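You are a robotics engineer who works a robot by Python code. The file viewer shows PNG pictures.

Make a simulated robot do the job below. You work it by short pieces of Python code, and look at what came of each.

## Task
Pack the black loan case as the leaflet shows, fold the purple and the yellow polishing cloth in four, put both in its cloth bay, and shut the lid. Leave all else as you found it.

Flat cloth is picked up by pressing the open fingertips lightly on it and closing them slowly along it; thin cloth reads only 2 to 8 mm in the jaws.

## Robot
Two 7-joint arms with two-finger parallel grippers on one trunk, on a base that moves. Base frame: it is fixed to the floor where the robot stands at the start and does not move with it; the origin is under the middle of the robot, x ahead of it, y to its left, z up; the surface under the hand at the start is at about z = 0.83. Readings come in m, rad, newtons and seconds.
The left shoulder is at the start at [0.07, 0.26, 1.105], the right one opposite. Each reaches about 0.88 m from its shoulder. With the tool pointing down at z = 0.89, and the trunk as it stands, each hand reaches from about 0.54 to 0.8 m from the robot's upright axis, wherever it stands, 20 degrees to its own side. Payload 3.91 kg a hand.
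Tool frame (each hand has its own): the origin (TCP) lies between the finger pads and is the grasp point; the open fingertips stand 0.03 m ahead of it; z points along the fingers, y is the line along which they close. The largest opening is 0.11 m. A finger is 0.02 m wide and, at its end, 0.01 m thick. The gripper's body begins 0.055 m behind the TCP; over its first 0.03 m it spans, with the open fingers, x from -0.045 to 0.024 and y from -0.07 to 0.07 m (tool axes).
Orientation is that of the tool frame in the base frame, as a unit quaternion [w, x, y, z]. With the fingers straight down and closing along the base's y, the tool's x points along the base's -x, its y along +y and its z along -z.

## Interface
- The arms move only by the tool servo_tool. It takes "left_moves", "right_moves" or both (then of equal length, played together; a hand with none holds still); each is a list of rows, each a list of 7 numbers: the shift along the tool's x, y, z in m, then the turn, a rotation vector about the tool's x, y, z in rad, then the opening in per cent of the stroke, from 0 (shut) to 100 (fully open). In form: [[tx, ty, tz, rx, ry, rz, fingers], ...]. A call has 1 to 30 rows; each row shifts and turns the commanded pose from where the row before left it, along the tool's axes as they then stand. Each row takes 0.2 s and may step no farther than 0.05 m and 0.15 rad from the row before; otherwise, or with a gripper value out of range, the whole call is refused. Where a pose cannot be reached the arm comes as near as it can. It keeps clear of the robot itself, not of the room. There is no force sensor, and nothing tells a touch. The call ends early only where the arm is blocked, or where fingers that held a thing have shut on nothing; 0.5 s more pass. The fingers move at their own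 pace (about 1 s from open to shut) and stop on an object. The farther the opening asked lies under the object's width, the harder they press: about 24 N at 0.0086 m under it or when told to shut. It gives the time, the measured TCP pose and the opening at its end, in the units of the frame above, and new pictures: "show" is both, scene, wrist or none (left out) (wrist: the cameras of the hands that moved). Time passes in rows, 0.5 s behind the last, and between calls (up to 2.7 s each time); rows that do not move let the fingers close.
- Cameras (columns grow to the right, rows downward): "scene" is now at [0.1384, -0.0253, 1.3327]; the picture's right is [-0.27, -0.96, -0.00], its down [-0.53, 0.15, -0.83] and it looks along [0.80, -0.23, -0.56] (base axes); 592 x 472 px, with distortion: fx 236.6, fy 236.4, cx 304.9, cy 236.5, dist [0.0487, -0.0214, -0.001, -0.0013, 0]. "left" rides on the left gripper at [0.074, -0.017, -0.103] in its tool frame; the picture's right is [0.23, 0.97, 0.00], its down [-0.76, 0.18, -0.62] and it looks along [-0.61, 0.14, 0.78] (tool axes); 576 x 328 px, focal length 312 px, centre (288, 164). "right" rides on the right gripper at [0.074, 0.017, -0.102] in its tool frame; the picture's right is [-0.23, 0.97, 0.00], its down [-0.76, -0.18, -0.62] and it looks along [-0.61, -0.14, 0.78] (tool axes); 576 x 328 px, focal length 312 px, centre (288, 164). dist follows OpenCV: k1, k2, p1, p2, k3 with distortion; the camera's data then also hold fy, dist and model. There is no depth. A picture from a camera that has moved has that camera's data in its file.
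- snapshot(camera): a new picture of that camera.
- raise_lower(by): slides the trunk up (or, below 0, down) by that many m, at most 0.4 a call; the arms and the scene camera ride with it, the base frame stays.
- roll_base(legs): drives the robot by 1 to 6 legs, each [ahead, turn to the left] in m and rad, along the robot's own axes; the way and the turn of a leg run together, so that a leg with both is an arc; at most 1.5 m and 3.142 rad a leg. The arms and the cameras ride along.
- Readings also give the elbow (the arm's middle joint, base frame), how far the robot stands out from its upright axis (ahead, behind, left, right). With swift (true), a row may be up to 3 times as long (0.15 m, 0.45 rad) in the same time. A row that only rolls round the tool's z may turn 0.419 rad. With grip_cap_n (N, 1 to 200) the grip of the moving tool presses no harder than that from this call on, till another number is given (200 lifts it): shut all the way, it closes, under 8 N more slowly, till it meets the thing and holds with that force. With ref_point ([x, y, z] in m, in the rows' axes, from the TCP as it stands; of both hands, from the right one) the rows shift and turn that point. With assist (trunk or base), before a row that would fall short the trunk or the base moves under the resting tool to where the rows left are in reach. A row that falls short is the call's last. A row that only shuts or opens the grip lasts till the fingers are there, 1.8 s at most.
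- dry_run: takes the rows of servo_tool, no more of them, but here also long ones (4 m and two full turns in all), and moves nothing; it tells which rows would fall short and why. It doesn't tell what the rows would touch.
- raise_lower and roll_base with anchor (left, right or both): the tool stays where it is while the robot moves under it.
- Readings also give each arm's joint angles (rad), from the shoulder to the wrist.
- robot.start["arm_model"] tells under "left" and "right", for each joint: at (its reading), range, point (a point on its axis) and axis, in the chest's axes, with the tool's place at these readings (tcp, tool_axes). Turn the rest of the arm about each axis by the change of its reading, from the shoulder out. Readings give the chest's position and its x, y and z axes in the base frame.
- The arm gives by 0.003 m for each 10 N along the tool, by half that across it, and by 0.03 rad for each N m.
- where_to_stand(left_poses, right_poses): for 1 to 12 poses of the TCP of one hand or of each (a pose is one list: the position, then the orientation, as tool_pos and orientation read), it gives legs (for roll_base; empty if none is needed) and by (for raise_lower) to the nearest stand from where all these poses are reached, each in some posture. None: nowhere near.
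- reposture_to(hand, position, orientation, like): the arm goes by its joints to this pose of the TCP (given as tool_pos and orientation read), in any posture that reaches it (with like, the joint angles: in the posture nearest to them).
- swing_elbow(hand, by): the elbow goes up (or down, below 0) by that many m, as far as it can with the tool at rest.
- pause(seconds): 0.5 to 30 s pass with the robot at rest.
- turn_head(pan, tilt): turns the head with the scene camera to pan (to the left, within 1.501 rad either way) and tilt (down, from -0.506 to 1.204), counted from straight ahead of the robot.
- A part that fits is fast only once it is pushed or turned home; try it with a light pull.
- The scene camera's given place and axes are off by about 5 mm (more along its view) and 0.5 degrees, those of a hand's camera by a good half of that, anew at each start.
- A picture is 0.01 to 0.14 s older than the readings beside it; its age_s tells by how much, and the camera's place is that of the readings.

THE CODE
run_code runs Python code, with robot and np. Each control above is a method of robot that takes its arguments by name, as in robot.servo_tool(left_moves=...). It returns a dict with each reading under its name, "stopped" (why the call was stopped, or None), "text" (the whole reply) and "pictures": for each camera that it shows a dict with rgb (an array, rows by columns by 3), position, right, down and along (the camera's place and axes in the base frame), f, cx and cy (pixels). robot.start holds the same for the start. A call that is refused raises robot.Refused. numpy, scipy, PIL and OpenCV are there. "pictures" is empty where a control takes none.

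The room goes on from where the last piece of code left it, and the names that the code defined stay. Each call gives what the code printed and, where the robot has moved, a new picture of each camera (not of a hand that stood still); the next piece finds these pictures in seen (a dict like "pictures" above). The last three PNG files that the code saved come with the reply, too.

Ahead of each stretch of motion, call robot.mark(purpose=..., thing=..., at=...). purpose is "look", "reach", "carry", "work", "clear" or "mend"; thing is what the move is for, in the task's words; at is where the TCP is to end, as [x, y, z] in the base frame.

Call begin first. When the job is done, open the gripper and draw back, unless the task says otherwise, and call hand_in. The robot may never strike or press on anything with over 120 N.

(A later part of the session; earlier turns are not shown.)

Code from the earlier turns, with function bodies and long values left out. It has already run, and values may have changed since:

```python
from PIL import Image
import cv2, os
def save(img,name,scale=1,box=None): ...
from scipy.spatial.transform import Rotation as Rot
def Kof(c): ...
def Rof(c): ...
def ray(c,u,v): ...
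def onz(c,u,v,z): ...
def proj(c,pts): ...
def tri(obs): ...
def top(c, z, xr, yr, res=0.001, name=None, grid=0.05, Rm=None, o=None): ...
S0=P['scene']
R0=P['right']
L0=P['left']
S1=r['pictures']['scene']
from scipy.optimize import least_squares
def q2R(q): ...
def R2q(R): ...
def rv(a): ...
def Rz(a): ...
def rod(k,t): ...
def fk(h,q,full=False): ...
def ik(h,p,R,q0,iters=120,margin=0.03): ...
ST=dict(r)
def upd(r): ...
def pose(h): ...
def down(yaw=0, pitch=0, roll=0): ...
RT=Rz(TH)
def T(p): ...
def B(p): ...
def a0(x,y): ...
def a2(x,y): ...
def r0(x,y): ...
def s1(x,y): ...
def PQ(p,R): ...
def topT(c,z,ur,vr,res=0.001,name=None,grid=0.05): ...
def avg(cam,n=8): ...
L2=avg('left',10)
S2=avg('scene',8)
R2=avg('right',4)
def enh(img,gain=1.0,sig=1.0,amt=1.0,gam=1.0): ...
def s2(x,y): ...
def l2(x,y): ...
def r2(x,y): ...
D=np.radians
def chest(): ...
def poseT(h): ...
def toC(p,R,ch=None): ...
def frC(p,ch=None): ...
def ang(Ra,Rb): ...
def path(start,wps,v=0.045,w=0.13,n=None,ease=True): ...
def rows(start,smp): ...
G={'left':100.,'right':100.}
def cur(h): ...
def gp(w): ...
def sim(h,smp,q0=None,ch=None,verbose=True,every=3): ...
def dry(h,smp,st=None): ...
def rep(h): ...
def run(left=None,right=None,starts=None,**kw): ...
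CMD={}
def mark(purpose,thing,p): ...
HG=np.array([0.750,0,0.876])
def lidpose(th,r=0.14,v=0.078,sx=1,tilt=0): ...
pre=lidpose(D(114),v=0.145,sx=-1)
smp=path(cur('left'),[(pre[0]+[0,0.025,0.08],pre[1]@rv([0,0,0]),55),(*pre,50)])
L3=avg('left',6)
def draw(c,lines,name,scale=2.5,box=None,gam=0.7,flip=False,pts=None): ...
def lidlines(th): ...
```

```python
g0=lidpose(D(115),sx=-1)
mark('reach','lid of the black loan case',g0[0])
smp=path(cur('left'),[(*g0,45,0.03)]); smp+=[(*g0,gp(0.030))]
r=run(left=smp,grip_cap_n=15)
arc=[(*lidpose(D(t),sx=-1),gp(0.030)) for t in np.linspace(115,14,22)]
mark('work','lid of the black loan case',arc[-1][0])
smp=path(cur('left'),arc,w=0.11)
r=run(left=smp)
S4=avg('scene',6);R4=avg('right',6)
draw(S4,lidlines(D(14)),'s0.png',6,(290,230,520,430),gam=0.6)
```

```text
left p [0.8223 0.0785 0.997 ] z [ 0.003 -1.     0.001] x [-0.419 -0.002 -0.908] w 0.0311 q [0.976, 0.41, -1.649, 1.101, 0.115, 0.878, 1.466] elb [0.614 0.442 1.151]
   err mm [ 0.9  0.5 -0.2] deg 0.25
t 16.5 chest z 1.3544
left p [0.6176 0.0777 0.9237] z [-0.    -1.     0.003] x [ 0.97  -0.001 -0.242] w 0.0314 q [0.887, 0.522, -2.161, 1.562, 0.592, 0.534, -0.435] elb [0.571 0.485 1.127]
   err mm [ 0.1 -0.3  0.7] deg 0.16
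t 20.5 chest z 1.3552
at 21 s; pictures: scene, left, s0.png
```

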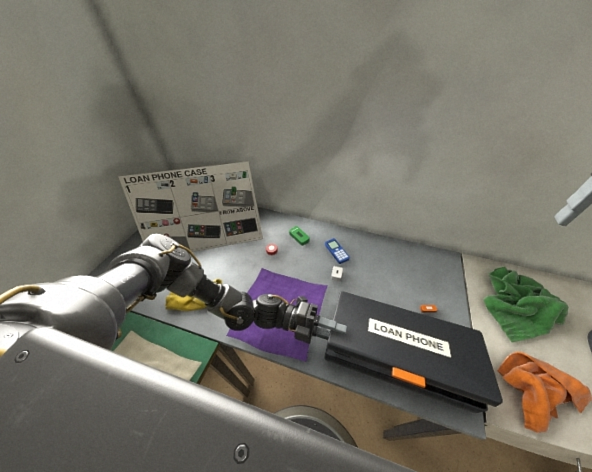

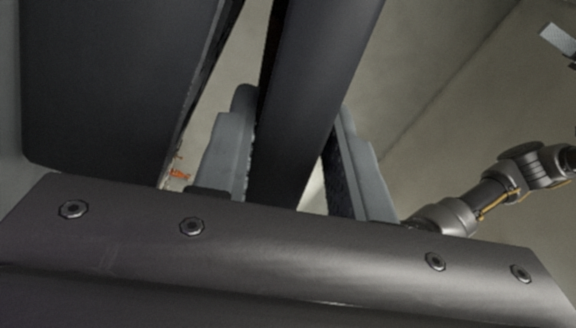

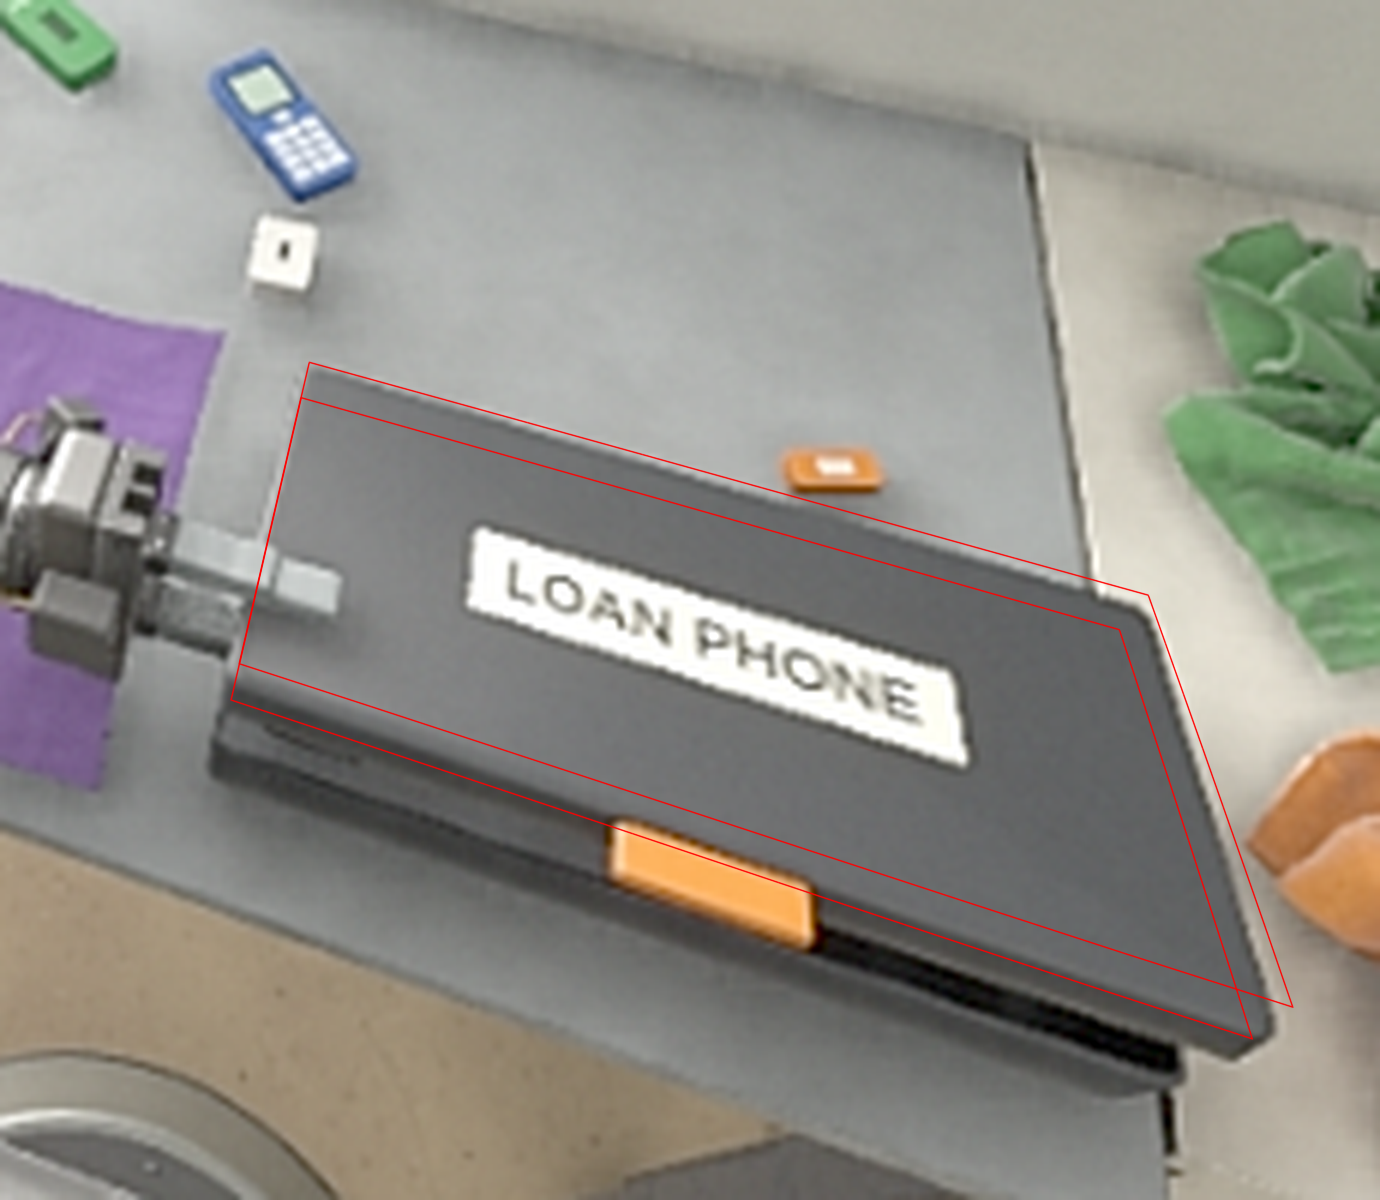

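```python
def mosaic(ims,name):
    H=max(i.shape[0] for i in ims); out=np.concatenate([np.pad(i,((0,H-i.shape[0]),(0,4),(0,0))) for i in ims],1); Image.fromarray(out).save(name)
def E(c,gam=0.7,amt=0.6):
    d=dict(c); d['rgb']=enh(c['rgb'],1,1,amt,gam); return d
mosaic([topT(E(c),0.84,(0.74,0.90),(-0.27,-0.11),0.00025,None,0.02) for c in (S4,R4)],'t0.png')
mosaic([topT(E(c),0.845,(0.80,1.06),(0.06,0.42),0.0005,None,0.02) for c in (S4,L2)],'t1.png')
save(R4['rgb'],'s1.png',2)
```

```text
at 21 s; pictures: t0.png, t1.png, s1.png
```

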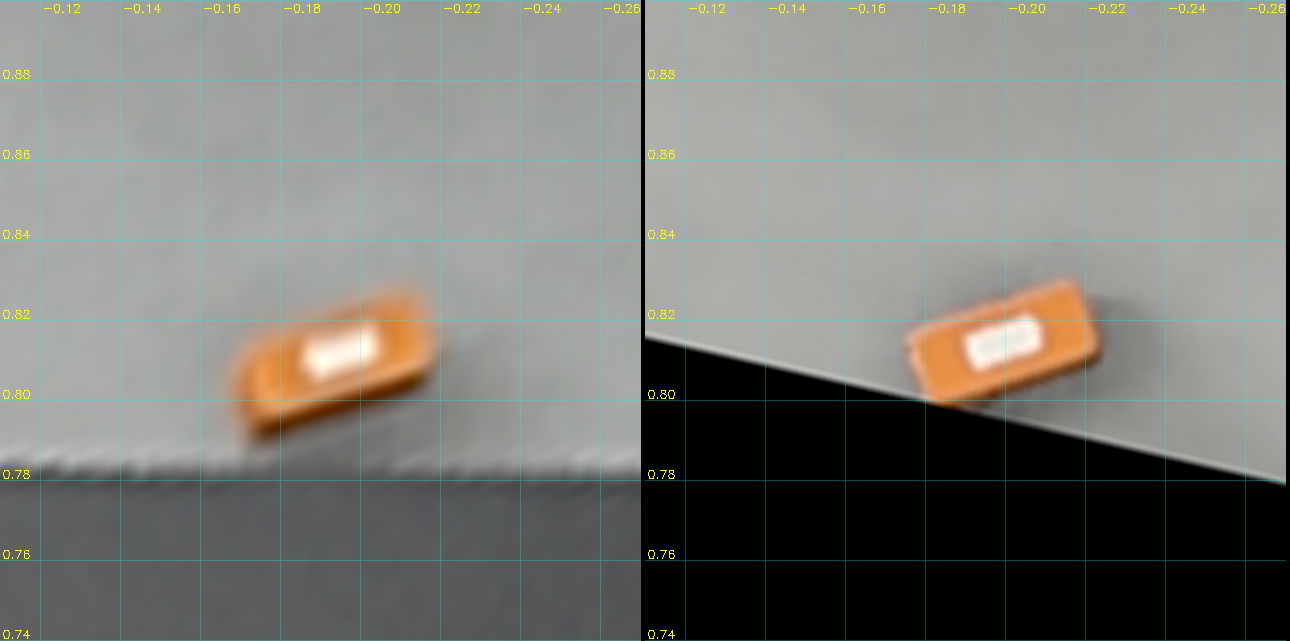

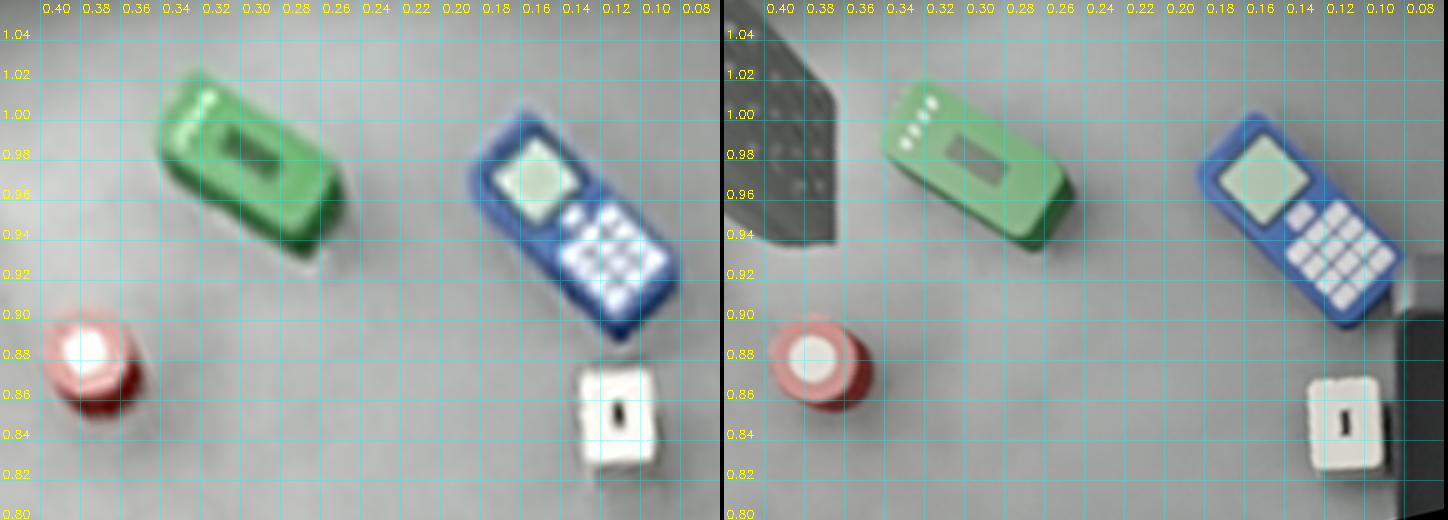

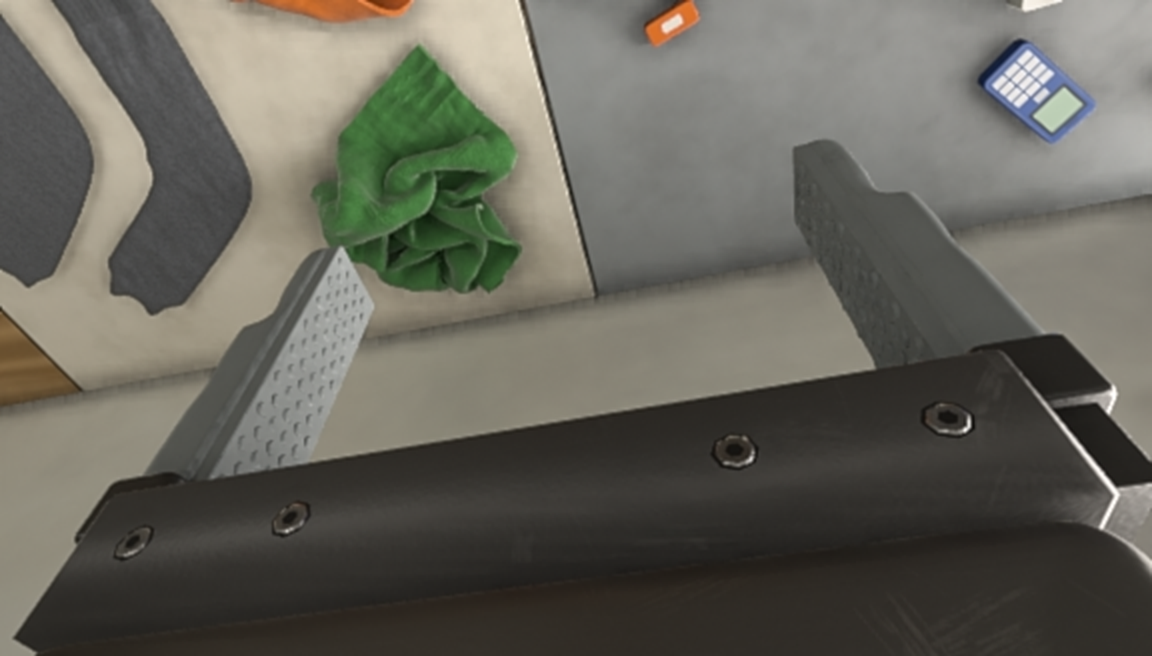

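```python
Rs=down(D(17))
smp=path(cur('right'),[(np.array([0.805,-0.20,0.94]),Rs,60),(np.array([0.813,-0.198,0.864]),Rs,60),(np.array([0.80,-0.25,1.0]),Rs,60),(np.array([0.55,-0.35,1.05]),down(0),60),(np.array([0.595,0.04,0.95]),down(0),60),(np.array([0.595,0.04,0.903]),down(0),60)])
sim('right',smp,every=2);print(dry('right',smp))
```

```text
0 [ 0.745 -0.264  1.311] [ 2.49  0.6  -2.31  1.83 -1.26  0.66  2.6 ] e0.000 elb [ 0.54 -0.4   1.6 ]
2 [ 0.759 -0.25   1.226] [ 2.31  0.61 -2.31  1.88 -1.13  0.48  2.64] e0.000 elb [ 0.58 -0.4   1.56]
4 [ 0.772 -0.235  1.141] [ 2.12  0.57 -2.34  1.85 -1.02  0.32  2.62] e0.000 elb [ 0.61 -0.39  1.51]
6 [ 0.786 -0.22   1.056] [ 1.93  0.5  -2.36  1.75 -0.92  0.2   2.56] e0.000 elb [ 0.65 -0.36  1.45]
8 [ 0.8   -0.205  0.971] [ 1.73  0.42 -2.39  1.58 -0.82  0.14  2.46] e0.000 elb [ 0.67 -0.34  1.39]
10 [ 0.811 -0.199  0.885] [ 1.54  0.33 -2.42  1.35 -0.72  0.13  2.37] e0.000 elb [ 0.68 -0.31  1.32]
12 [ 0.807 -0.222  0.926] [ 1.64  0.41 -2.43  1.47 -0.75  0.14  2.37] e0.000 elb [ 0.68 -0.33  1.36]
14 [ 0.793 -0.253  1.001] [ 1.82  0.52 -2.43  1.65 -0.83  0.16  2.38] e0.000 elb [ 0.65 -0.37  1.42]
16 [ 0.713 -0.285  1.017] [ 1.92  0.71 -2.46  1.97 -0.87  0.01  2.53] e0.000 elb [ 0.61 -0.43  1.43]
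18 [ 0.634 -0.317  1.033] [ 2.02  0.9  -2.53  2.24 -0.93 -0.12  2.64] e0.000 elb [ 0.56 -0.49  1.44]
20 [ 0.554 -0.348  1.049] [ 2.12  1.16 -2.54  2.47 -1.12 -0.21  2.73] e0.000 elb [ 0.48 -0.54  1.42]
22 [ 0.559 -0.27   1.029] [ 1.95  0.83 -2.54  2.48 -0.91 -0.32  2.97] e0.011 elb [ 0.58 -0.47  1.43]
24 [ 0.569 -0.186  1.008] [ 1.85  0.68 -2.54  2.48 -0.72 -0.45  2.97] e0.052 elb [ 0.62 -0.42  1.41]
26 [ 0.579 -0.102  0.986] [ 1.17  0.61 -1.56  2.17 -1.44 -0.33  2.97] e0.075 elb [ 0.62 -0.39  1.23]
28 [ 0.588 -0.018  0.965] [ 1.13  0.34 -1.57  1.92 -1.44 -0.36  2.97] e0.082 elb [ 0.65 -0.3   1.2 ]
30 [0.595 0.04  0.923] [ 1.05  0.13 -1.59  1.68 -1.44 -0.45  2.97] e0.065 elb [ 0.65 -0.22  1.17]
31 [0.595 0.04  0.903] [ 1.01  0.12 -1.59  1.66 -1.44 -0.51  2.97] e0.055 elb [ 0.64 -0.22  1.15]
right hand would fall short: row 22, 23, 24, 25, 26, 27, 28, 29, 30 (row 22: joint 3, 4 at its end (1 is at the shoulder); short by 0.022 m and 0.0 rad; another posture of the arm reaches the last pose; with assist the robot looks for a place from which the rows are in reach)
at 21 s; pictures: scene
```

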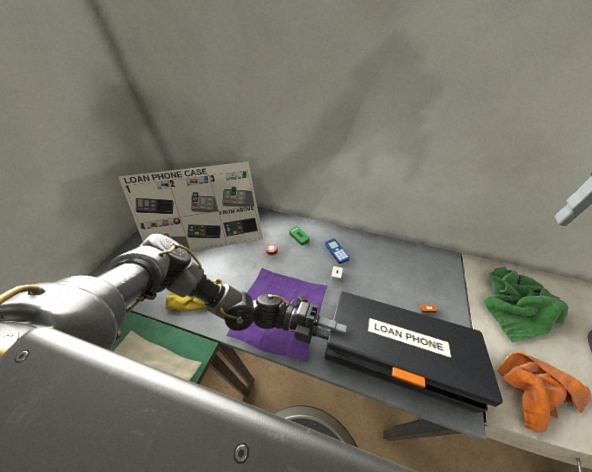

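```python
Rs=down(D(107))
smp=path(cur('right'),[(np.array([0.813,-0.198,0.94]),Rs,40),(np.array([0.813,-0.198,0.864]),Rs,40),(np.array([0.80,-0.19,1.0]),Rs,60),(np.array([0.70,-0.12,1.15]),down(D(90)),60),(np.array([0.595,0.04,0.98]),down(D(90)),60),(np.array([0.595,0.04,0.903]),down(D(90)),60)])
sim('right',smp,every=3);t=dry('right',smp);print(t)
if 'every row' in t:
    smp=path(cur('right'),[(np.array([0.813,-0.198,0.98]),Rs,42),(np.array([0.813,-0.198,0.915]),Rs,42)])
    mark('reach','orange stick',smp[-1][0])
    run(right=smp)
    R5=avg('right',6)
    mosaic([topT(E(c),0.841,(0.74,0.90),(-0.27,-0.11),0.00025,None,0.02) for c in (R5,R4)],'t0.png')
    save(R5['rgb'],'s1.png',2.5)
```

```text
0 [ 0.744 -0.266  1.319] [ 2.51  0.6  -2.32  1.82 -1.27  0.68  2.53] e0.000 elb [ 0.53 -0.4   1.6 ]
3 [ 0.759 -0.251  1.237] [ 2.35  0.59 -2.35  1.87 -1.11  0.51  2.26] e0.000 elb [ 0.57 -0.39  1.57]
6 [ 0.774 -0.236  1.156] [ 2.18  0.54 -2.4   1.85 -0.98  0.37  1.93] e0.000 elb [ 0.61 -0.38  1.53]
9 [ 0.789 -0.222  1.074] [ 2.01  0.47 -2.45  1.76 -0.84  0.26  1.56] e0.000 elb [ 0.65 -0.35  1.48]
12 [ 0.804 -0.207  0.992] [ 1.83  0.37 -2.52  1.62 -0.71  0.21  1.17] e0.000 elb [ 0.67 -0.32  1.42]
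15 [ 0.813 -0.198  0.89 ] [ 1.59  0.29 -2.54  1.37 -0.62  0.18  0.87] e0.000 elb [ 0.69 -0.29  1.34]
18 [ 0.803 -0.192  0.971] [ 1.78  0.34 -2.5   1.58 -0.71  0.18  0.94] e0.000 elb [ 0.68 -0.31  1.4 ]
21 [ 0.746 -0.152  1.081] [ 2.02  0.37 -2.37  1.94 -0.85  0.19  1.33] e0.000 elb [ 0.66 -0.32  1.49]
24 [ 0.682 -0.092  1.12 ] [ 2.1   0.28 -2.23  2.16 -0.89  0.17  1.77] e0.000 elb [ 0.65 -0.28  1.53]
27 [ 0.627 -0.008  1.031] [ 1.87 -0.   -2.22  2.13 -0.87 -0.06  2.02] e0.000 elb [ 0.69 -0.18  1.45]
30 [0.595 0.04  0.923] [ 1.6  -0.19 -2.32  1.93 -0.84 -0.21  2.03] e0.000 elb [ 0.69 -0.11  1.35]
31 [0.595 0.04  0.903] [ 1.56 -0.2  -2.35  1.88 -0.83 -0.23  2.  ] e0.000 elb [ 0.69 -0.11  1.33]
every row is in reach
right p [ 0.8136 -0.1981  0.9142] z [ 0.002 -0.001 -1.   ] x [ 0.29  -0.957  0.001] w 0.0462 q [1.522, 0.414, -2.199, 1.382, -0.923, 0.068, 0.716] elb [ 0.676 -0.33   1.319]
   err mm [ 0.6 -0.1 -0.8] deg 0.18
t 24.6 chest z 1.3549
at 25 s; pictures: scene, right, t0.png, s1.png
```

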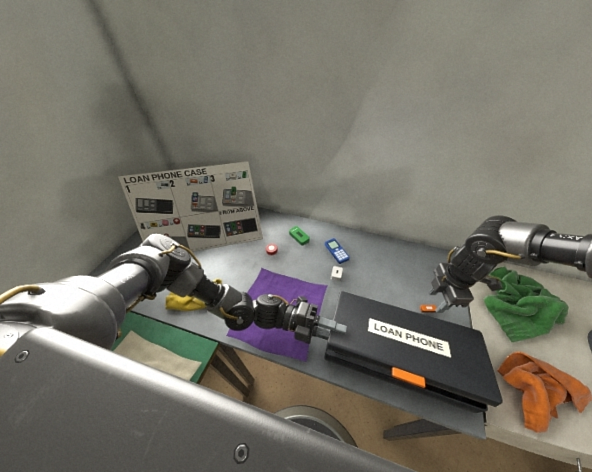

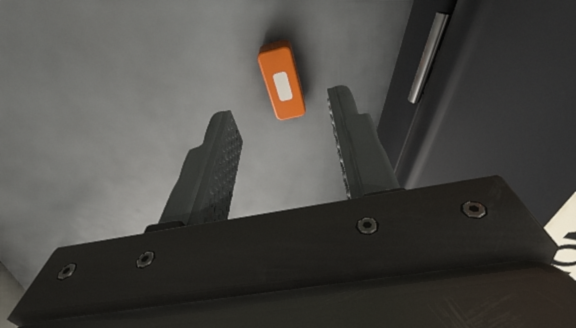

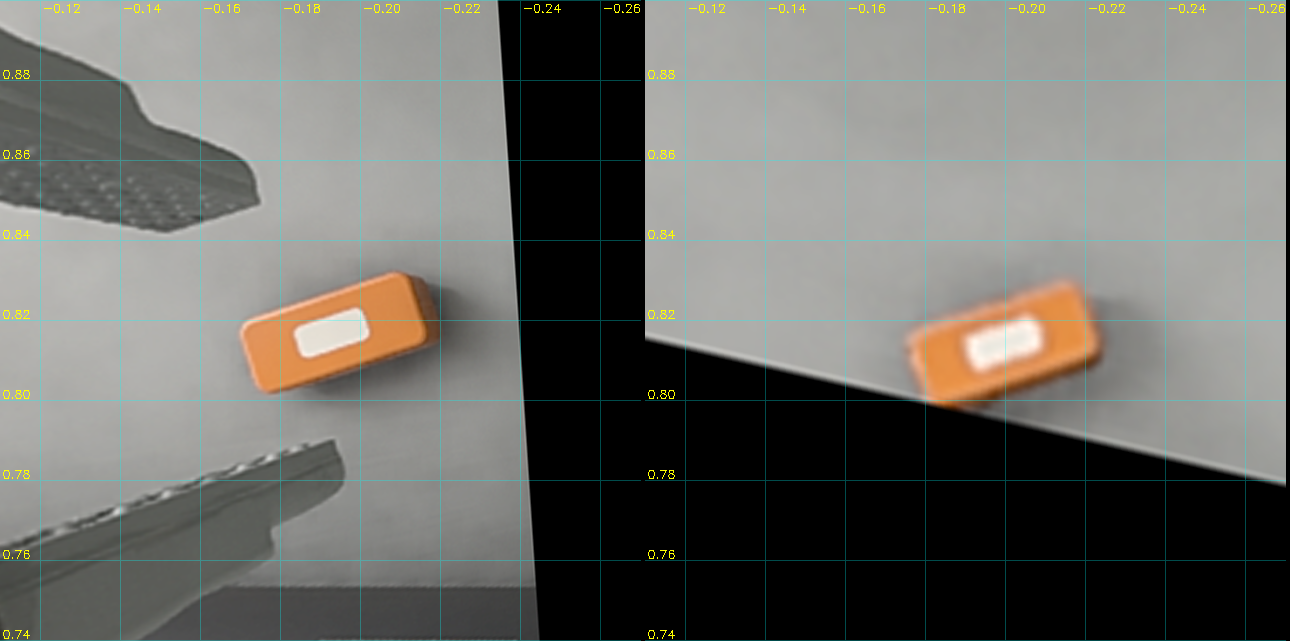

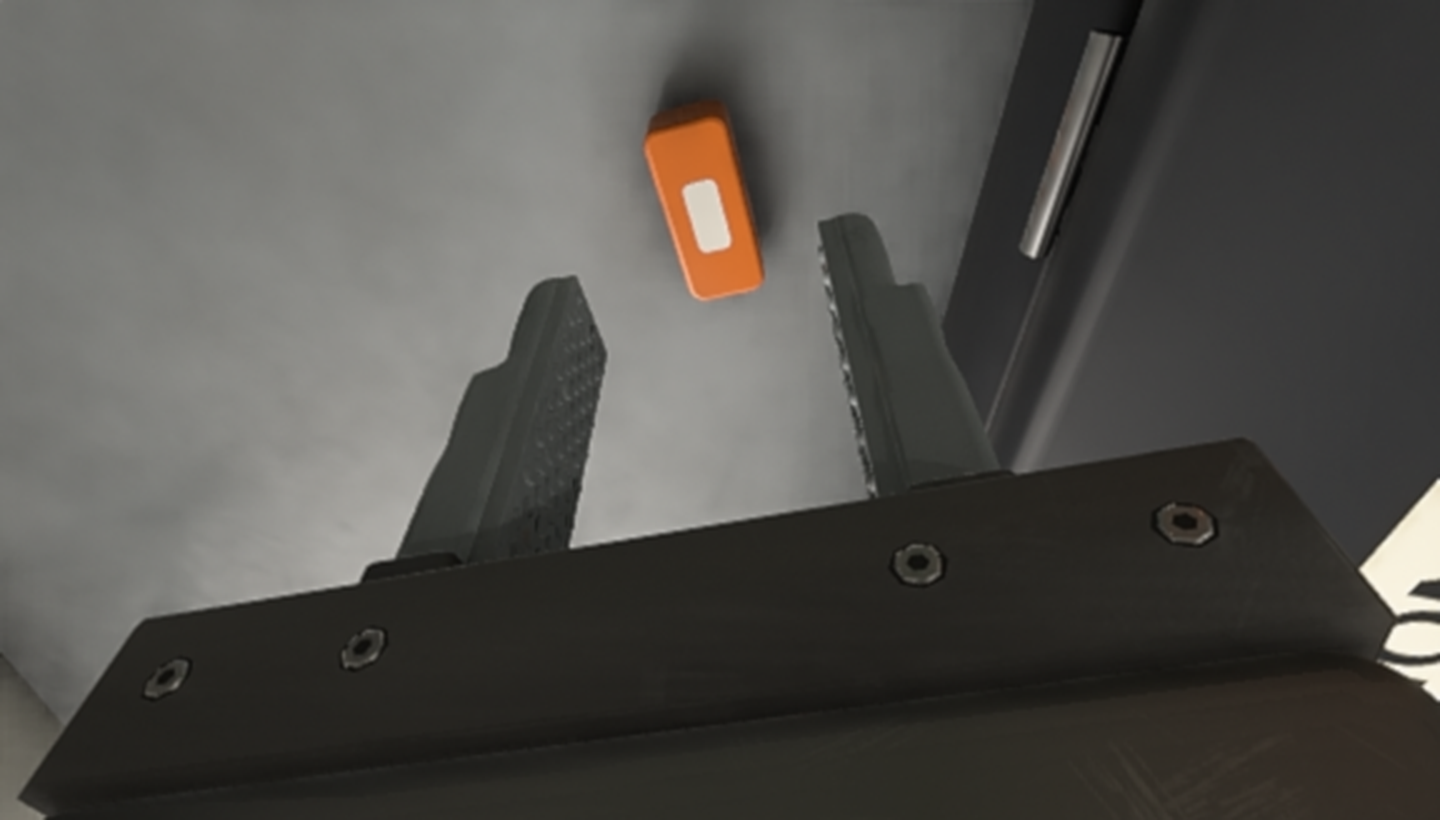

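```python
def blob(c,u,v,rad=8,tol=40):
    im=c['rgb'].astype(float);u0,v0=int(round(u)),int(round(v))
    x0,y0=max(u0-rad,0),max(v0-rad,0);sub=im[y0:v0+rad+1,x0:u0+rad+1]
    d=np.linalg.norm(sub-im[v0,u0],axis=2); w=np.clip((1.5*tol-d)/tol,0,1)
    n,lab=cv2.connectedComponents((w>0).astype(np.uint8),connectivity=4); w=w*(lab==lab[v0-y0,u0-x0])
    Y,X=np.mgrid[:w.shape[0],:w.shape[1]]
    return (c,x0+(X*w).sum()/w.sum(),y0+(Y*w).sum()/w.sum())
def px(c,x,y,s,x0=0,y0=0): return (c,x0+(x+0.5)/s-0.5,y0+(y+0.5)/s-0.5)
def crops(items,name,rad=10,s=14,cols=5):
    ims=[]
    for c,u,v in items:
        M=np.array([[s,0,(rad-u)*s],[0,s,(rad-v)*s]],float)
        im=cv2.warpAffine(enh(c['rgb'],1,1,0.5,0.7),M,(2*rad*s,2*rad*s),flags=cv2.INTER_CUBIC)
        cv2.drawMarker(im,(rad*s,rad*s),(255,0,0),cv2.MARKER_CROSS,14,1); cv2.putText(im,str(len(ims)),(3,14),0,0.5,(255,255,0),1); ims.append(im)
    while len(ims)%cols: ims.append(ims[0]*0)
    Image.fromarray(np.concatenate([np.concatenate(ims[i:i+cols],1) for i in range(0,len(ims),cols)],0)).save(name)
OBS={}
OBS['stick']=[blob(*px(R5,707,216,2.5),20,60),blob(*px(R4,672,22,2),8,60),blob(*px(S4,836,466,6,290,230),5,60)]
OBS['screen']=[blob(*px(R4,1059,111,2),16,40),blob(*l2(220,195),16,40),blob(*px(S4,260,87,6,290,230),7,50)]
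OBS['slot']=[blob(*l2(247,483),8,70),blob(*px(S4,284,250,6,290,230),3,70)]
OBS['red']=[blob(L2,576-593/4-0.5,328-40-783/4-0.5,10,40),blob(*px(S4,679,620,2.5),4,40)]
FT=[(R5,(0.01,-0.0231,0.03),px(R5,575,277,2.5)),(R5,(-0.01,-0.0231,0.03),px(R5,607,355,2.5)),(R5,(0.01,0.0231,0.03),px(R5,820,222,2.5)),
    (R0,(0.01,-0.055,0.03),px(R0,424,308,2.5)),(R0,(-0.01,-0.055,0.03),px(R0,468,385,2.5)),(R0,(0.01,0.055,0.03),px(R0,993,183,2.5)),(R0,(-0.01,0.055,0.03),px(R0,994,275,2.5))]
CT={'right':dict(position=np.array([0.074,0.017,-0.102])),'left':None}
def camInTool(c,p,R): 
    d=dict(c); d['position']=R.T@(np.array(c['position'])-p)
    for k in('right','down','along'): d[k]=R.T@np.array(c[k])
    return d
CT={'right':camInTool(R5,*pose('right')),'left':camInTool(avg('left',1),*pose('left'))}
for h in CT: print(h,CT[h]['position'],CT[h]['along'])
for c,p,o in FT: print(p,np.round(o[1:],1),proj(CT['right'],p)[0].round(1))
LF=[((0.01,-0.0281,0.03),px(L3,581,203,2.5)),((0.01,0.0281,0.03),px(L3,889,269,2.5)),((-0.01,0.0281,0.03),px(L3,854,348,2.5)),
    ((0.01,0.055,0.03),(L2,576-677/4-0.5,328-40-677/4-0.5)),((-0.01,0.055,0.03),(L2,576-743/4-0.5,328-40-552/4-0.5)),((0.01,-0.055,0.03),l2(703,360)),((-0.01,-0.055,0.03),l2(697,203))]
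for p,o in LF: print(p,np.round(o[1:],1),proj(CT['left'],p)[0].round(1))
for k,o in OBS.items():
    p,e=tri(o);print(k,T(p),e)
crops([o for v in OBS.values() for o in v]+[f[2] for f in FT]+[f[1] for f in LF],'s0.png',10,11,6)
```

```text
right [ 0.0733  0.0168 -0.1018] [-0.6077 -0.1412  0.7815]
left [ 0.0744 -0.0172 -0.1022] [-0.6077  0.1423  0.7814]
(0.01, -0.0231, 0.03) [229.7 110.5] [235.9 106.8]
(-0.01, -0.0231, 0.03) [242.5 141.7] [248.8 141. ]
(0.01, 0.0231, 0.03) [327.7  88.5] [333.4  85.9]
(0.01, -0.055, 0.03) [169.3 122.9] [173.5 120.2]
(-0.01, -0.055, 0.03) [186.9 153.7] [190.7 152.5]
(0.01, 0.055, 0.03) [396.9  72.9] [406.1  70.2]
(-0.01, 0.055, 0.03) [397.3 109.7] [406.  109.9]
(0.01, -0.0281, 0.03) [232.1  80.9] [231.7  85.6]
(0.01, 0.0281, 0.03) [355.3 107.3] [349.5 110.6]
(-0.01, 0.0281, 0.03) [341.3 138.9] [336.1 144.1]
(0.01, 0.055, 0.03) [406.2 118.2] [401.6 121.6]
(-0.01, 0.055, 0.03) [389.8 149.5] [384.6 153.6]
(0.01, -0.055, 0.03) [169.8  67.5] [170.5  72.6]
(-0.01, -0.055, 0.03) [171.2 106.8] [170.5 111.9]
stick [ 0.8148 -0.1962  0.839 ] [array([ 3.9, -6. ]), array([ 1.8, -0.4]), array([ 0.1, -0.8])]
screen [0.9742 0.1518 0.8377] [array([0.5, 0.5]), array([0.1, 0.2]), array([0.1, 0.4])]
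slot [0.846  0.1094 0.8543] [array([0.3, 0.1]), array([0.2, 0. ])]
red [0.8793 0.3738 0.8508] [array([0.4, 0.4]), array([0.2, 0.2])]
at 25 s; pictures: s0.png
```

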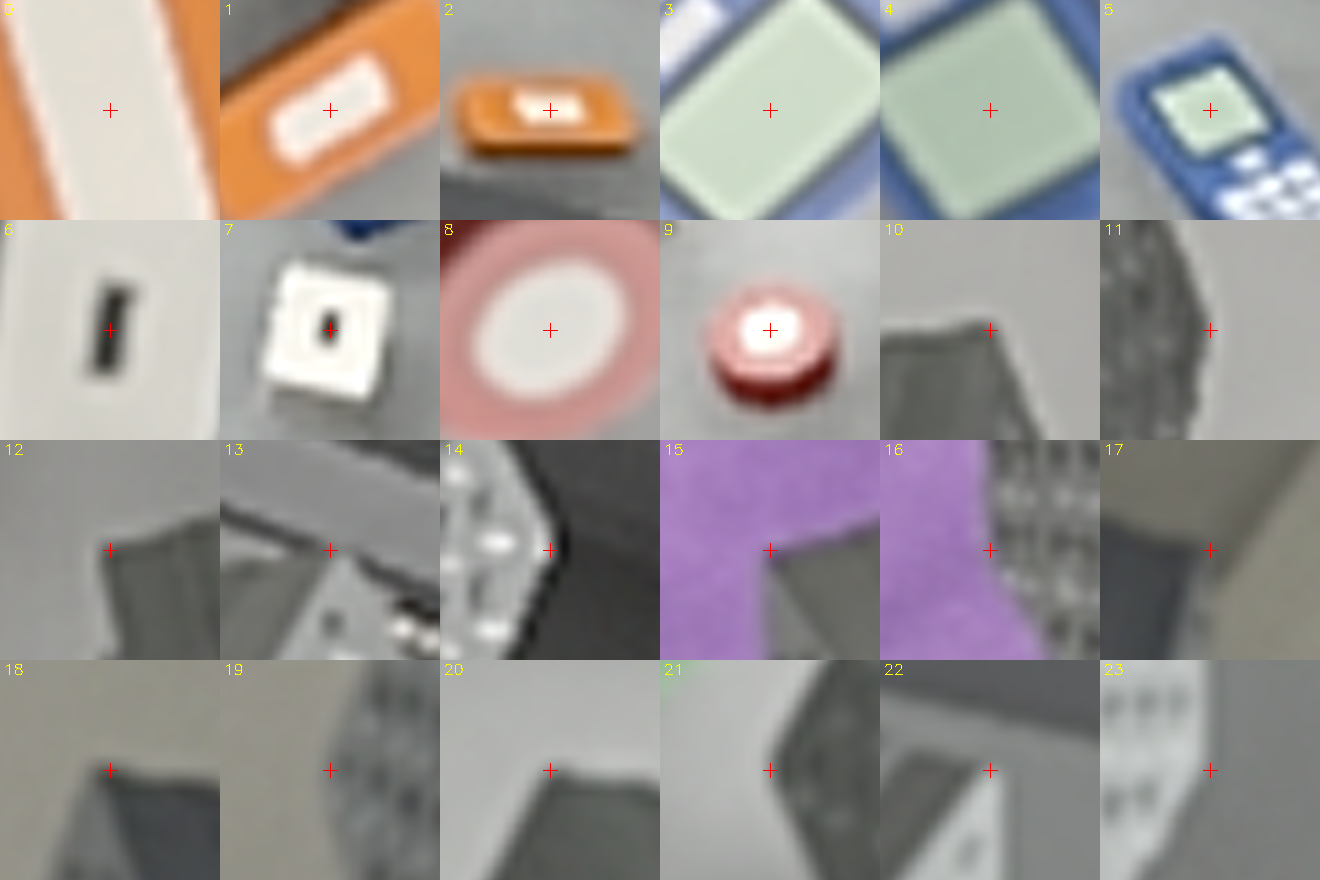

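```python
def kind(c): return 'scene' if 'dist' in c else c['kind']
for c in (R0,R2,R4,R5,CT['right']): c['kind']='right'
for c in (L0,L2,L3,CT['left']): c['kind']='left'
for c in (S0,S1,R0,L0): c['stand']=0
_avg=avg
def avg(cam,n=5):
    c=_avg(cam,n); c['kind']=cam; c['stand']=STAND
    if cam!='scene': c['tool']=poseT(cam); c['w']=ST[cam+'_grip_width']
    return c
STAND=1
CAL={k:np.zeros(6) for k in('scene','left','right')}; ODO={0:np.zeros(3)}
def fix(c,cal=None,odo=None):
    if c.get('fixed'): return c
    x=(cal or CAL)[kind(c)]; R=Rof(c); U,_,Vt=np.linalg.svd(R); R=U@Vt
    d=dict(c); p=np.array(c['position'])+R@x[:3]; R=R@rv(x[3:])
    o=(odo or ODO).get(c.get('stand',1))
    if o is not None: Q=Rz(o[2]); p=Q@p+[o[0],o[1],0]; R=Q@R
    d['position']=p; d['right'],d['down'],d['along']=R.T; d['fixed']=True; return d
def l0(x,y): return (L0,x,y)
OBS['pFR']=[a0(555,706),r0(917,17),s1(431,735),px(S2,768,902,2.5)]
OBS['pBR']=[a0(666,385),r0(677,431),s1(411,578),px(S4,227,331,6,290,230),l2(165,622)]
OBS['pBL']=[a0(272,289),s1(153,646),px(S2,655,671,2.5),(L2,576-492/4-0.5,328-40-992/4-0.5)]
OBS['pFL']=[a0(63,551),r0(1329,243),s1(89,858),px(S2,566,838,2.5)]
OBS['tabL']=[s2(678,122),l2(1000,384),a2(608,79)]
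OBS['tcorner']=[s2(1026,160),l2(1262,190),px(R4,596,297,2)]
OBS['foamBR']=[s2(677,617),a2(636,545),r0(153,205)]
OBS['round']=[a2(534,567),r0(263,175),s2(571,657)]
OBS['red'].append(blob(*a0(327,206),4,40))
FLAT={'pFR':0.002,'pBR':0.002,'pBL':0.002,'pFL':0.002,'tcorner':0.0}
FING=[('right',p,o[1:]) for c,p,o in FT]+[('left',p,o[1:]) for p,o in LF]
def BA(verbose=True):
    global CAL,ODO,PTS,ZT,FN
    names=list(OBS); st=sorted({o[0].get('stand',1) for v in OBS.values() for o in v}-{1})
    x0=np.r_[CAL['scene'],CAL['left'],CAL['right'],np.zeros(3),0.83,np.zeros(3*len(st)),np.ravel([tri(OBS[n])[0] for n in names])]
    def un(x): return dict(scene=x[:6],left=x[6:12],right=x[12:18]),x[18:21],x[21],{**{s:x[22+3*i:25+3*i] for i,s in enumerate(st)},-1:None},x[22+3*len(st):].reshape(-1,3)
    def res(x,det=False):
        cal,fn,zt,odo,pts=un(x);r=[];cache={};dd={}
        def F(c):
            if id(c) not in cache: cache[id(c)]=fix(c,cal,odo)
            return cache[id(c)]
        for n,p in zip(names,pts):
            for c,u,v in OBS[n]:
                e=proj(F(c),p)[0]-[u,v]; dist=np.linalg.norm(p-c['position']); sg=np.hypot(0.3 if n in BLOBS else 0.6,c['f']*0.0006/dist); r+=list(e/sg); dd.setdefault(n,[]).append(e.round(1).tolist())
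            if n in FLAT: r.append((p[2]-zt-FLAT[n])/0.001)
        for h,p,uv in FING:
            q=np.array([np.sign(p[0])*(0.01+fn[0]),np.sign(p[1])*(abs(p[1])+fn[1]),p[2]+fn[2]]); e=proj(F(CT[h]),q)[0]-uv; r+=list(e/1.0); dd.setdefault('f'+h,[]).append(e.round(1).tolist())
        r+=list(cal['scene']/[.003,.003,.005,.006,.006,.006])+list(cal['left']/[.002,.002,.003,.004,.004,.004])+list(cal['right']/[.002,.002,.003,.004,.004,.004])+list(fn/0.001)+[(zt-0.83)/0.004]
        for s in st: r+=list(odo[s]/[.003,.003,.004])
        return dd if det else np.array(r)
    s=least_squares(res,x0,x_scale=1e-3,loss='soft_l1',f_scale=1.5)
    CAL,FN,ZT,ODO,pts=un(s.x);PTS={n:T(p) for n,p in zip(names,pts)}
    cov=np.linalg.inv(s.jac.T@s.jac); print('ZT %.4f +- %.4f'%(ZT,cov[21,21]**.5),'fing',FN,'odo',ODO,'cost',s.cost,len(s.fun))
    for k in CAL: print(k,(CAL[k][:3]*1000).round(1),np.degrees(CAL[k][3:]).round(2))
    if verbose:
        for n,e in res(s.x,True).items(): print(n,PTS.get(n),e)
BLOBS={'stick','screen','slot','red'}
BA()
```

```text
ZT 0.8304 +- 0.0018 fing [-0.0003  0.001   0.0002] odo {0: array([-0.    , -0.0011, -0.0001]), -1: None} cost 16.387740328703902 138
scene [-1.7  0.1 -1.8] [ 0.08  0.05 -0.31]
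left [-2.1  1.6  1.1] [-0.08  0.26  0.1 ]
right [ 3.2 -0.3 -5.1] [-0.08 -0.1   0.31]
stick [ 0.8138 -0.1954  0.8422] [[0.4, -0.1], [-0.1, 0.0], [-0.1, -0.2]]
screen [0.9725 0.1522 0.845 ] [[-0.0, 0.0], [0.3, -0.1], [0.2, -0.0]]
slot [0.8494 0.1102 0.8515] [[0.1, 0.0], [0.1, 0.0]]
red [0.8825 0.3767 0.8476] [[0.1, 0.0], [0.2, 0.0], [-0.0, 0.1]]
pFR [0.5476 0.1297 0.8326] [[-0.2, 0.4], [-1.0, -0.0], [-0.8, -0.3], [-0.6, 0.6]]
pBR [0.7978 0.1308 0.8325] [[0.0, 0.1], [-0.3, 0.1], [-0.0, 0.0], [0.1, 0.2], [0.3, 0.1]]
pBL [0.795  0.3784 0.8327] [[-0.2, 0.2], [-0.2, 0.4], [0.0, -0.7], [-0.4, -0.2]]
pFL [0.5438 0.3774 0.8321] [[-0.2, 0.3], [0.5, 0.4], [0.3, -0.3], [0.3, 0.1]]
tabL [ 0.8565 -0.0749  1.0534] [[0.3, -0.5], [0.2, -0.2], [0.1, 0.1]]
tcorner [ 1.096  -0.3235  0.8303] [[0.0, -0.2], [-0.2, 0.2], [0.1, -0.3]]
foamBR [ 0.7419 -0.1312  0.8798] [[-0.1, -0.5], [-0.5, 0.1], [-0.3, -0.3]]
round [ 0.7087 -0.0906  0.8795] [[0.4, -0.0], [0.2, 0.2], [0.0, 0.3]]
fright None [[0.1, -0.5], [-0.0, 0.0], [-0.4, -0.0], [0.6, 0.2], [-0.5, -0.6], [0.2, 0.2], [0.6, 0.4]]
fleft None [[0.0, -0.0], [-0.7, -0.3], [-0.2, 1.0], [0.3, -0.1], [-0.1, -0.1], [0.6, 0.2], [-0.9, -0.2]]
at 25 s; pictures: none, as the robot has not moved
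```

```python
_top=top
def topT(c,z,ur,vr,res=0.001,name=None,grid=0.05): return _top(fix(c),z,ur,vr,res,name,grid,Rm=RT)
def onT(c,u,v,z): return T(onz(fix(c),u,v,z))
def triT(o):
    p,e=tri([(fix(c),u,v) for c,u,v in o]); return T(p),e
_draw=draw
def draw(c,*a,**k): return _draw(fix(c),*a,**k)
Rs=down(D(107.6)); pg=np.array([0.8138,-0.1954,0.8645])
mark('reach','orange stick',pg)
smp=path(cur('right'),[(pg,Rs,gp(0.034),0.025)]); smp+=[(pg,Rs,gp(0.034)),(pg,Rs,0)]
run(right=smp,grip_cap_n=15)
R6=avg('right',4)
draw(R6,[],'s1.png',2.5)
```

```text
right p [ 0.8134 -0.1955  0.8652] z [ 0.001  0.002 -1.   ] x [ 0.302 -0.953 -0.002] w 0.0192 q [1.417, 0.368, -2.211, 1.255, -0.864, 0.063, 0.653] elb [ 0.675 -0.315  1.281]
   err mm [-0.4 -0.1  0.7] deg 0.11
t 27.0 chest z 1.3549
at 27 s; pictures: scene, right, s1.png
```

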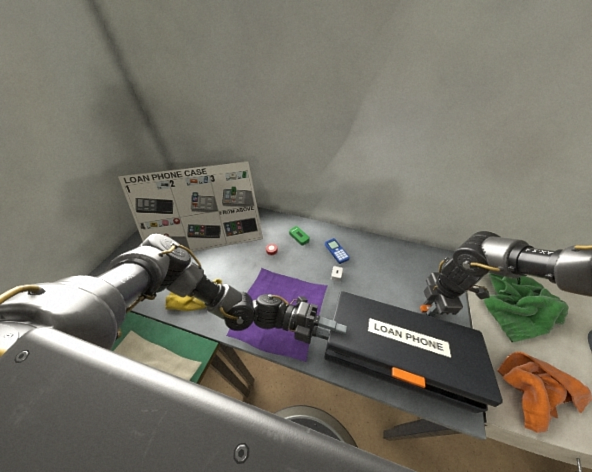

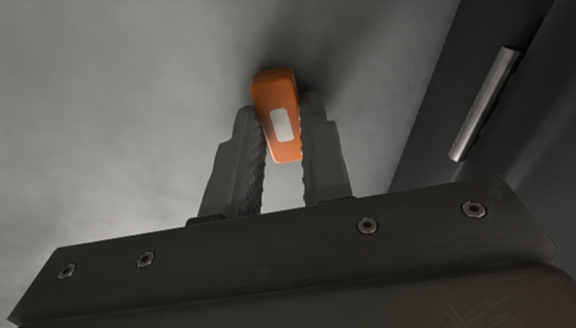

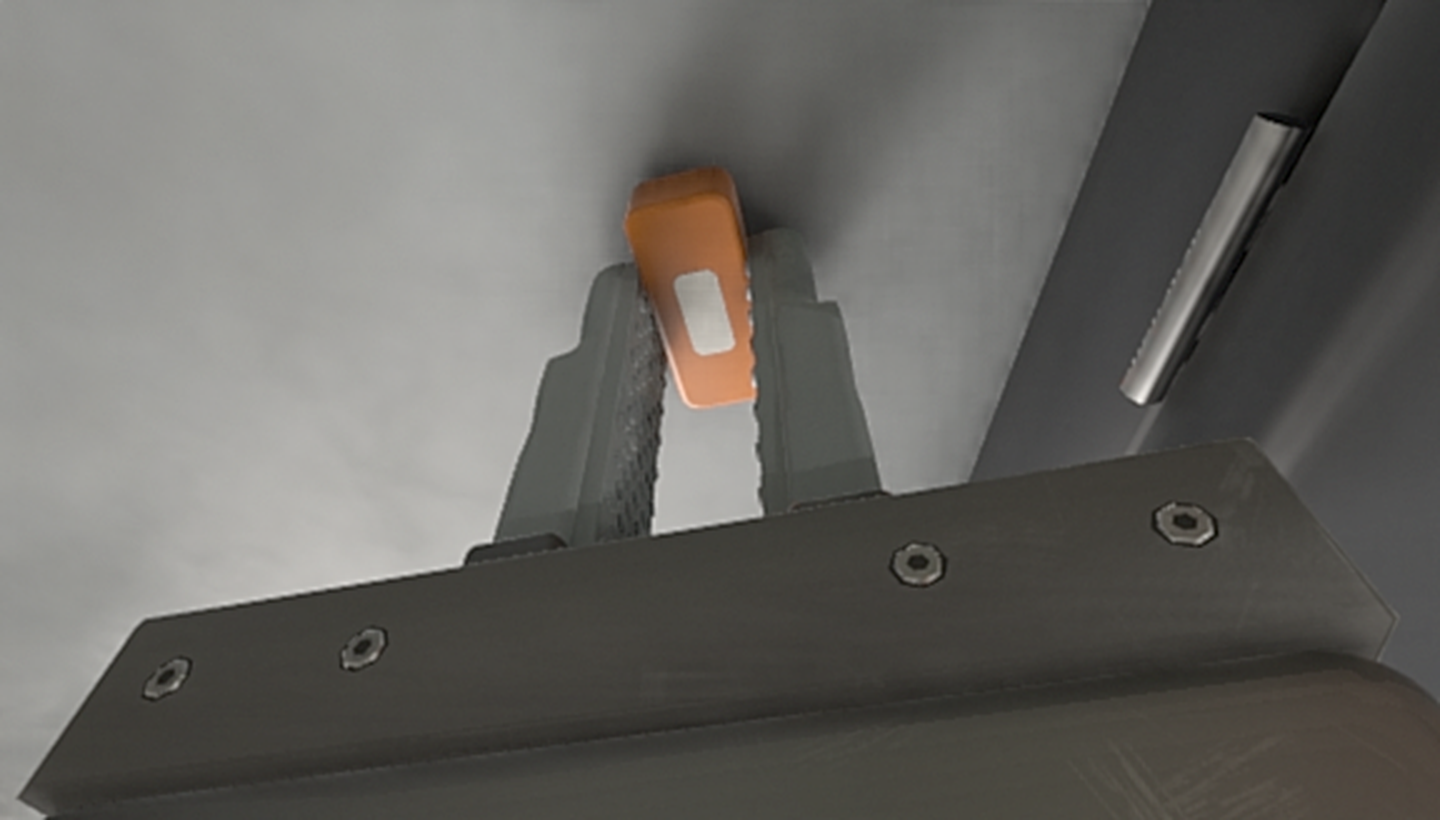

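```python
R90=down(D(90))
PK=dict(stick=(0.596,0.039))
sr=path(cur('right'),[(pg+[0,0,0.05],Rs,0,0.03),(np.array([0.79,-0.18,1.10]),Rs,0),(np.array([0.72,-0.12,1.165]),down(D(100)),0,0.035),(np.array([0.62,0.0,1.165]),R90,0,0.02),(np.array([0.596,0.039,1.10]),R90,0,0.04),(np.array([0.596,0.039,0.945]),R90,0)])
arc=[(*lidpose(D(t),sx=-1),gp(0.030)) for t in np.linspace(14,115,22)]
sl=[CMD['left']]*4+path(CMD['left'],arc,w=0.125)
for i in range(max(len(sr),len(sl))):
    a=sr[min(i,len(sr)-1)][0];b=sl[min(i,len(sl)-1)][0]; th=np.degrees(np.arctan2(b[2]-0.876,0.75-b[0]))-5.5
    print(i,a.round(3),'lid %.0f'%th,'tab',(HG+0.21*np.array([-np.cos(D(th+6)),0,np.sin(D(th+6))])).round(3)[[0,2]])
print(dry('right',sr),dry('left',sl))
```

```text
0 [ 0.814 -0.195  0.881] lid 14 tab [0.553 0.948]
1 [ 0.814 -0.195  0.91 ] lid 14 tab [0.553 0.948]
2 [ 0.809 -0.192  0.951] lid 14 tab [0.553 0.948]
3 [ 0.804 -0.189  0.994] lid 14 tab [0.553 0.948]
4 [ 0.798 -0.185  1.037] lid 18 tab [0.558 0.96 ]
5 [ 0.792 -0.182  1.081] lid 24 tab [0.569 0.982]
6 [ 0.778 -0.17   1.111] lid 31 tab [0.583 1.003]
7 [ 0.757 -0.152  1.13 ] lid 38 tab [0.599 1.022]
8 [ 0.736 -0.134  1.15 ] lid 45 tab [0.617 1.038]
9 [ 0.717 -0.117  1.165] lid 51 tab [0.637 1.053]
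10 [ 0.705 -0.102  1.165] lid 58 tab [0.658 1.065]
11 [ 0.692 -0.087  1.165] lid 65 tab [0.681 1.074]
12 [ 0.68  -0.072  1.165] lid 72 tab [0.705 1.081]
13 [ 0.668 -0.057  1.165] lid 78 tab [0.729 1.085]
14 [ 0.655 -0.042  1.165] lid 85 tab [0.754 1.086]
15 [ 0.643 -0.027  1.165] lid 92 tab [0.778 1.084]
16 [ 0.63  -0.013  1.165] lid 99 tab [0.803 1.079]
17 [0.618 0.003 1.16 ] lid 105 tab [0.826 1.072]
18 [0.606 0.022 1.128] lid 112 tab [0.849 1.061]
19 [0.596 0.039 1.095] lid 115 tab [0.858 1.056]
20 [0.596 0.039 1.052] lid 115 tab [0.858 1.056]
21 [0.596 0.039 1.008] lid 115 tab [0.858 1.056]
22 [0.596 0.039 0.965] lid 115 tab [0.858 1.056]
23 [0.596 0.039 0.945] lid 115 tab [0.858 1.056]
every row is in reach every row is in reach
at 27 s; pictures: scene
```

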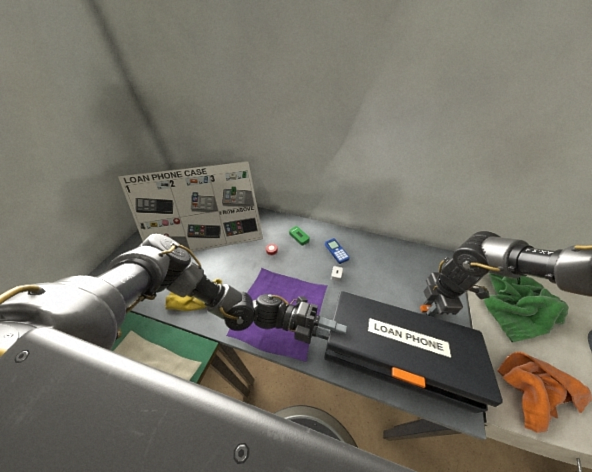

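```python
mark('carry','orange stick',sr[-1][0])
run(left=sl,right=sr)
R7=avg('right',6);S7=avg('scene',5)
draw(R7,[],'s1.png',2.5)
mosaic([topT(E(c),0.879,(0.54,0.78),(-0.16,0.10),0.0004,None,0.02) for c in (R7,S2)],'t0.png')
```

```text
left p [0.821  0.0783 0.9987] z [ 0.002 -1.    -0.002] x [-0.418  0.001 -0.908] w 0.0311 q [0.974, 0.415, -1.635, 1.117, 0.087, 0.867, 1.445] elb [0.613 0.443 1.152]
   err mm [-0.4  0.3  1.5] deg 0.31
right p [0.5957 0.0395 0.9444] z [ 0.002 -0.001 -1.   ] x [ 0.005 -1.     0.001] w 0.0192 q [1.525, -0.089, -2.108, 1.957, -1.087, -0.236, 2.0] elb [ 0.694 -0.142  1.322]
   err mm [-0.3  0.5 -0.6] deg 0.30
t 32.2 chest z 1.355
at 32 s; pictures: scene, right, left, s1.png, t0.png
```

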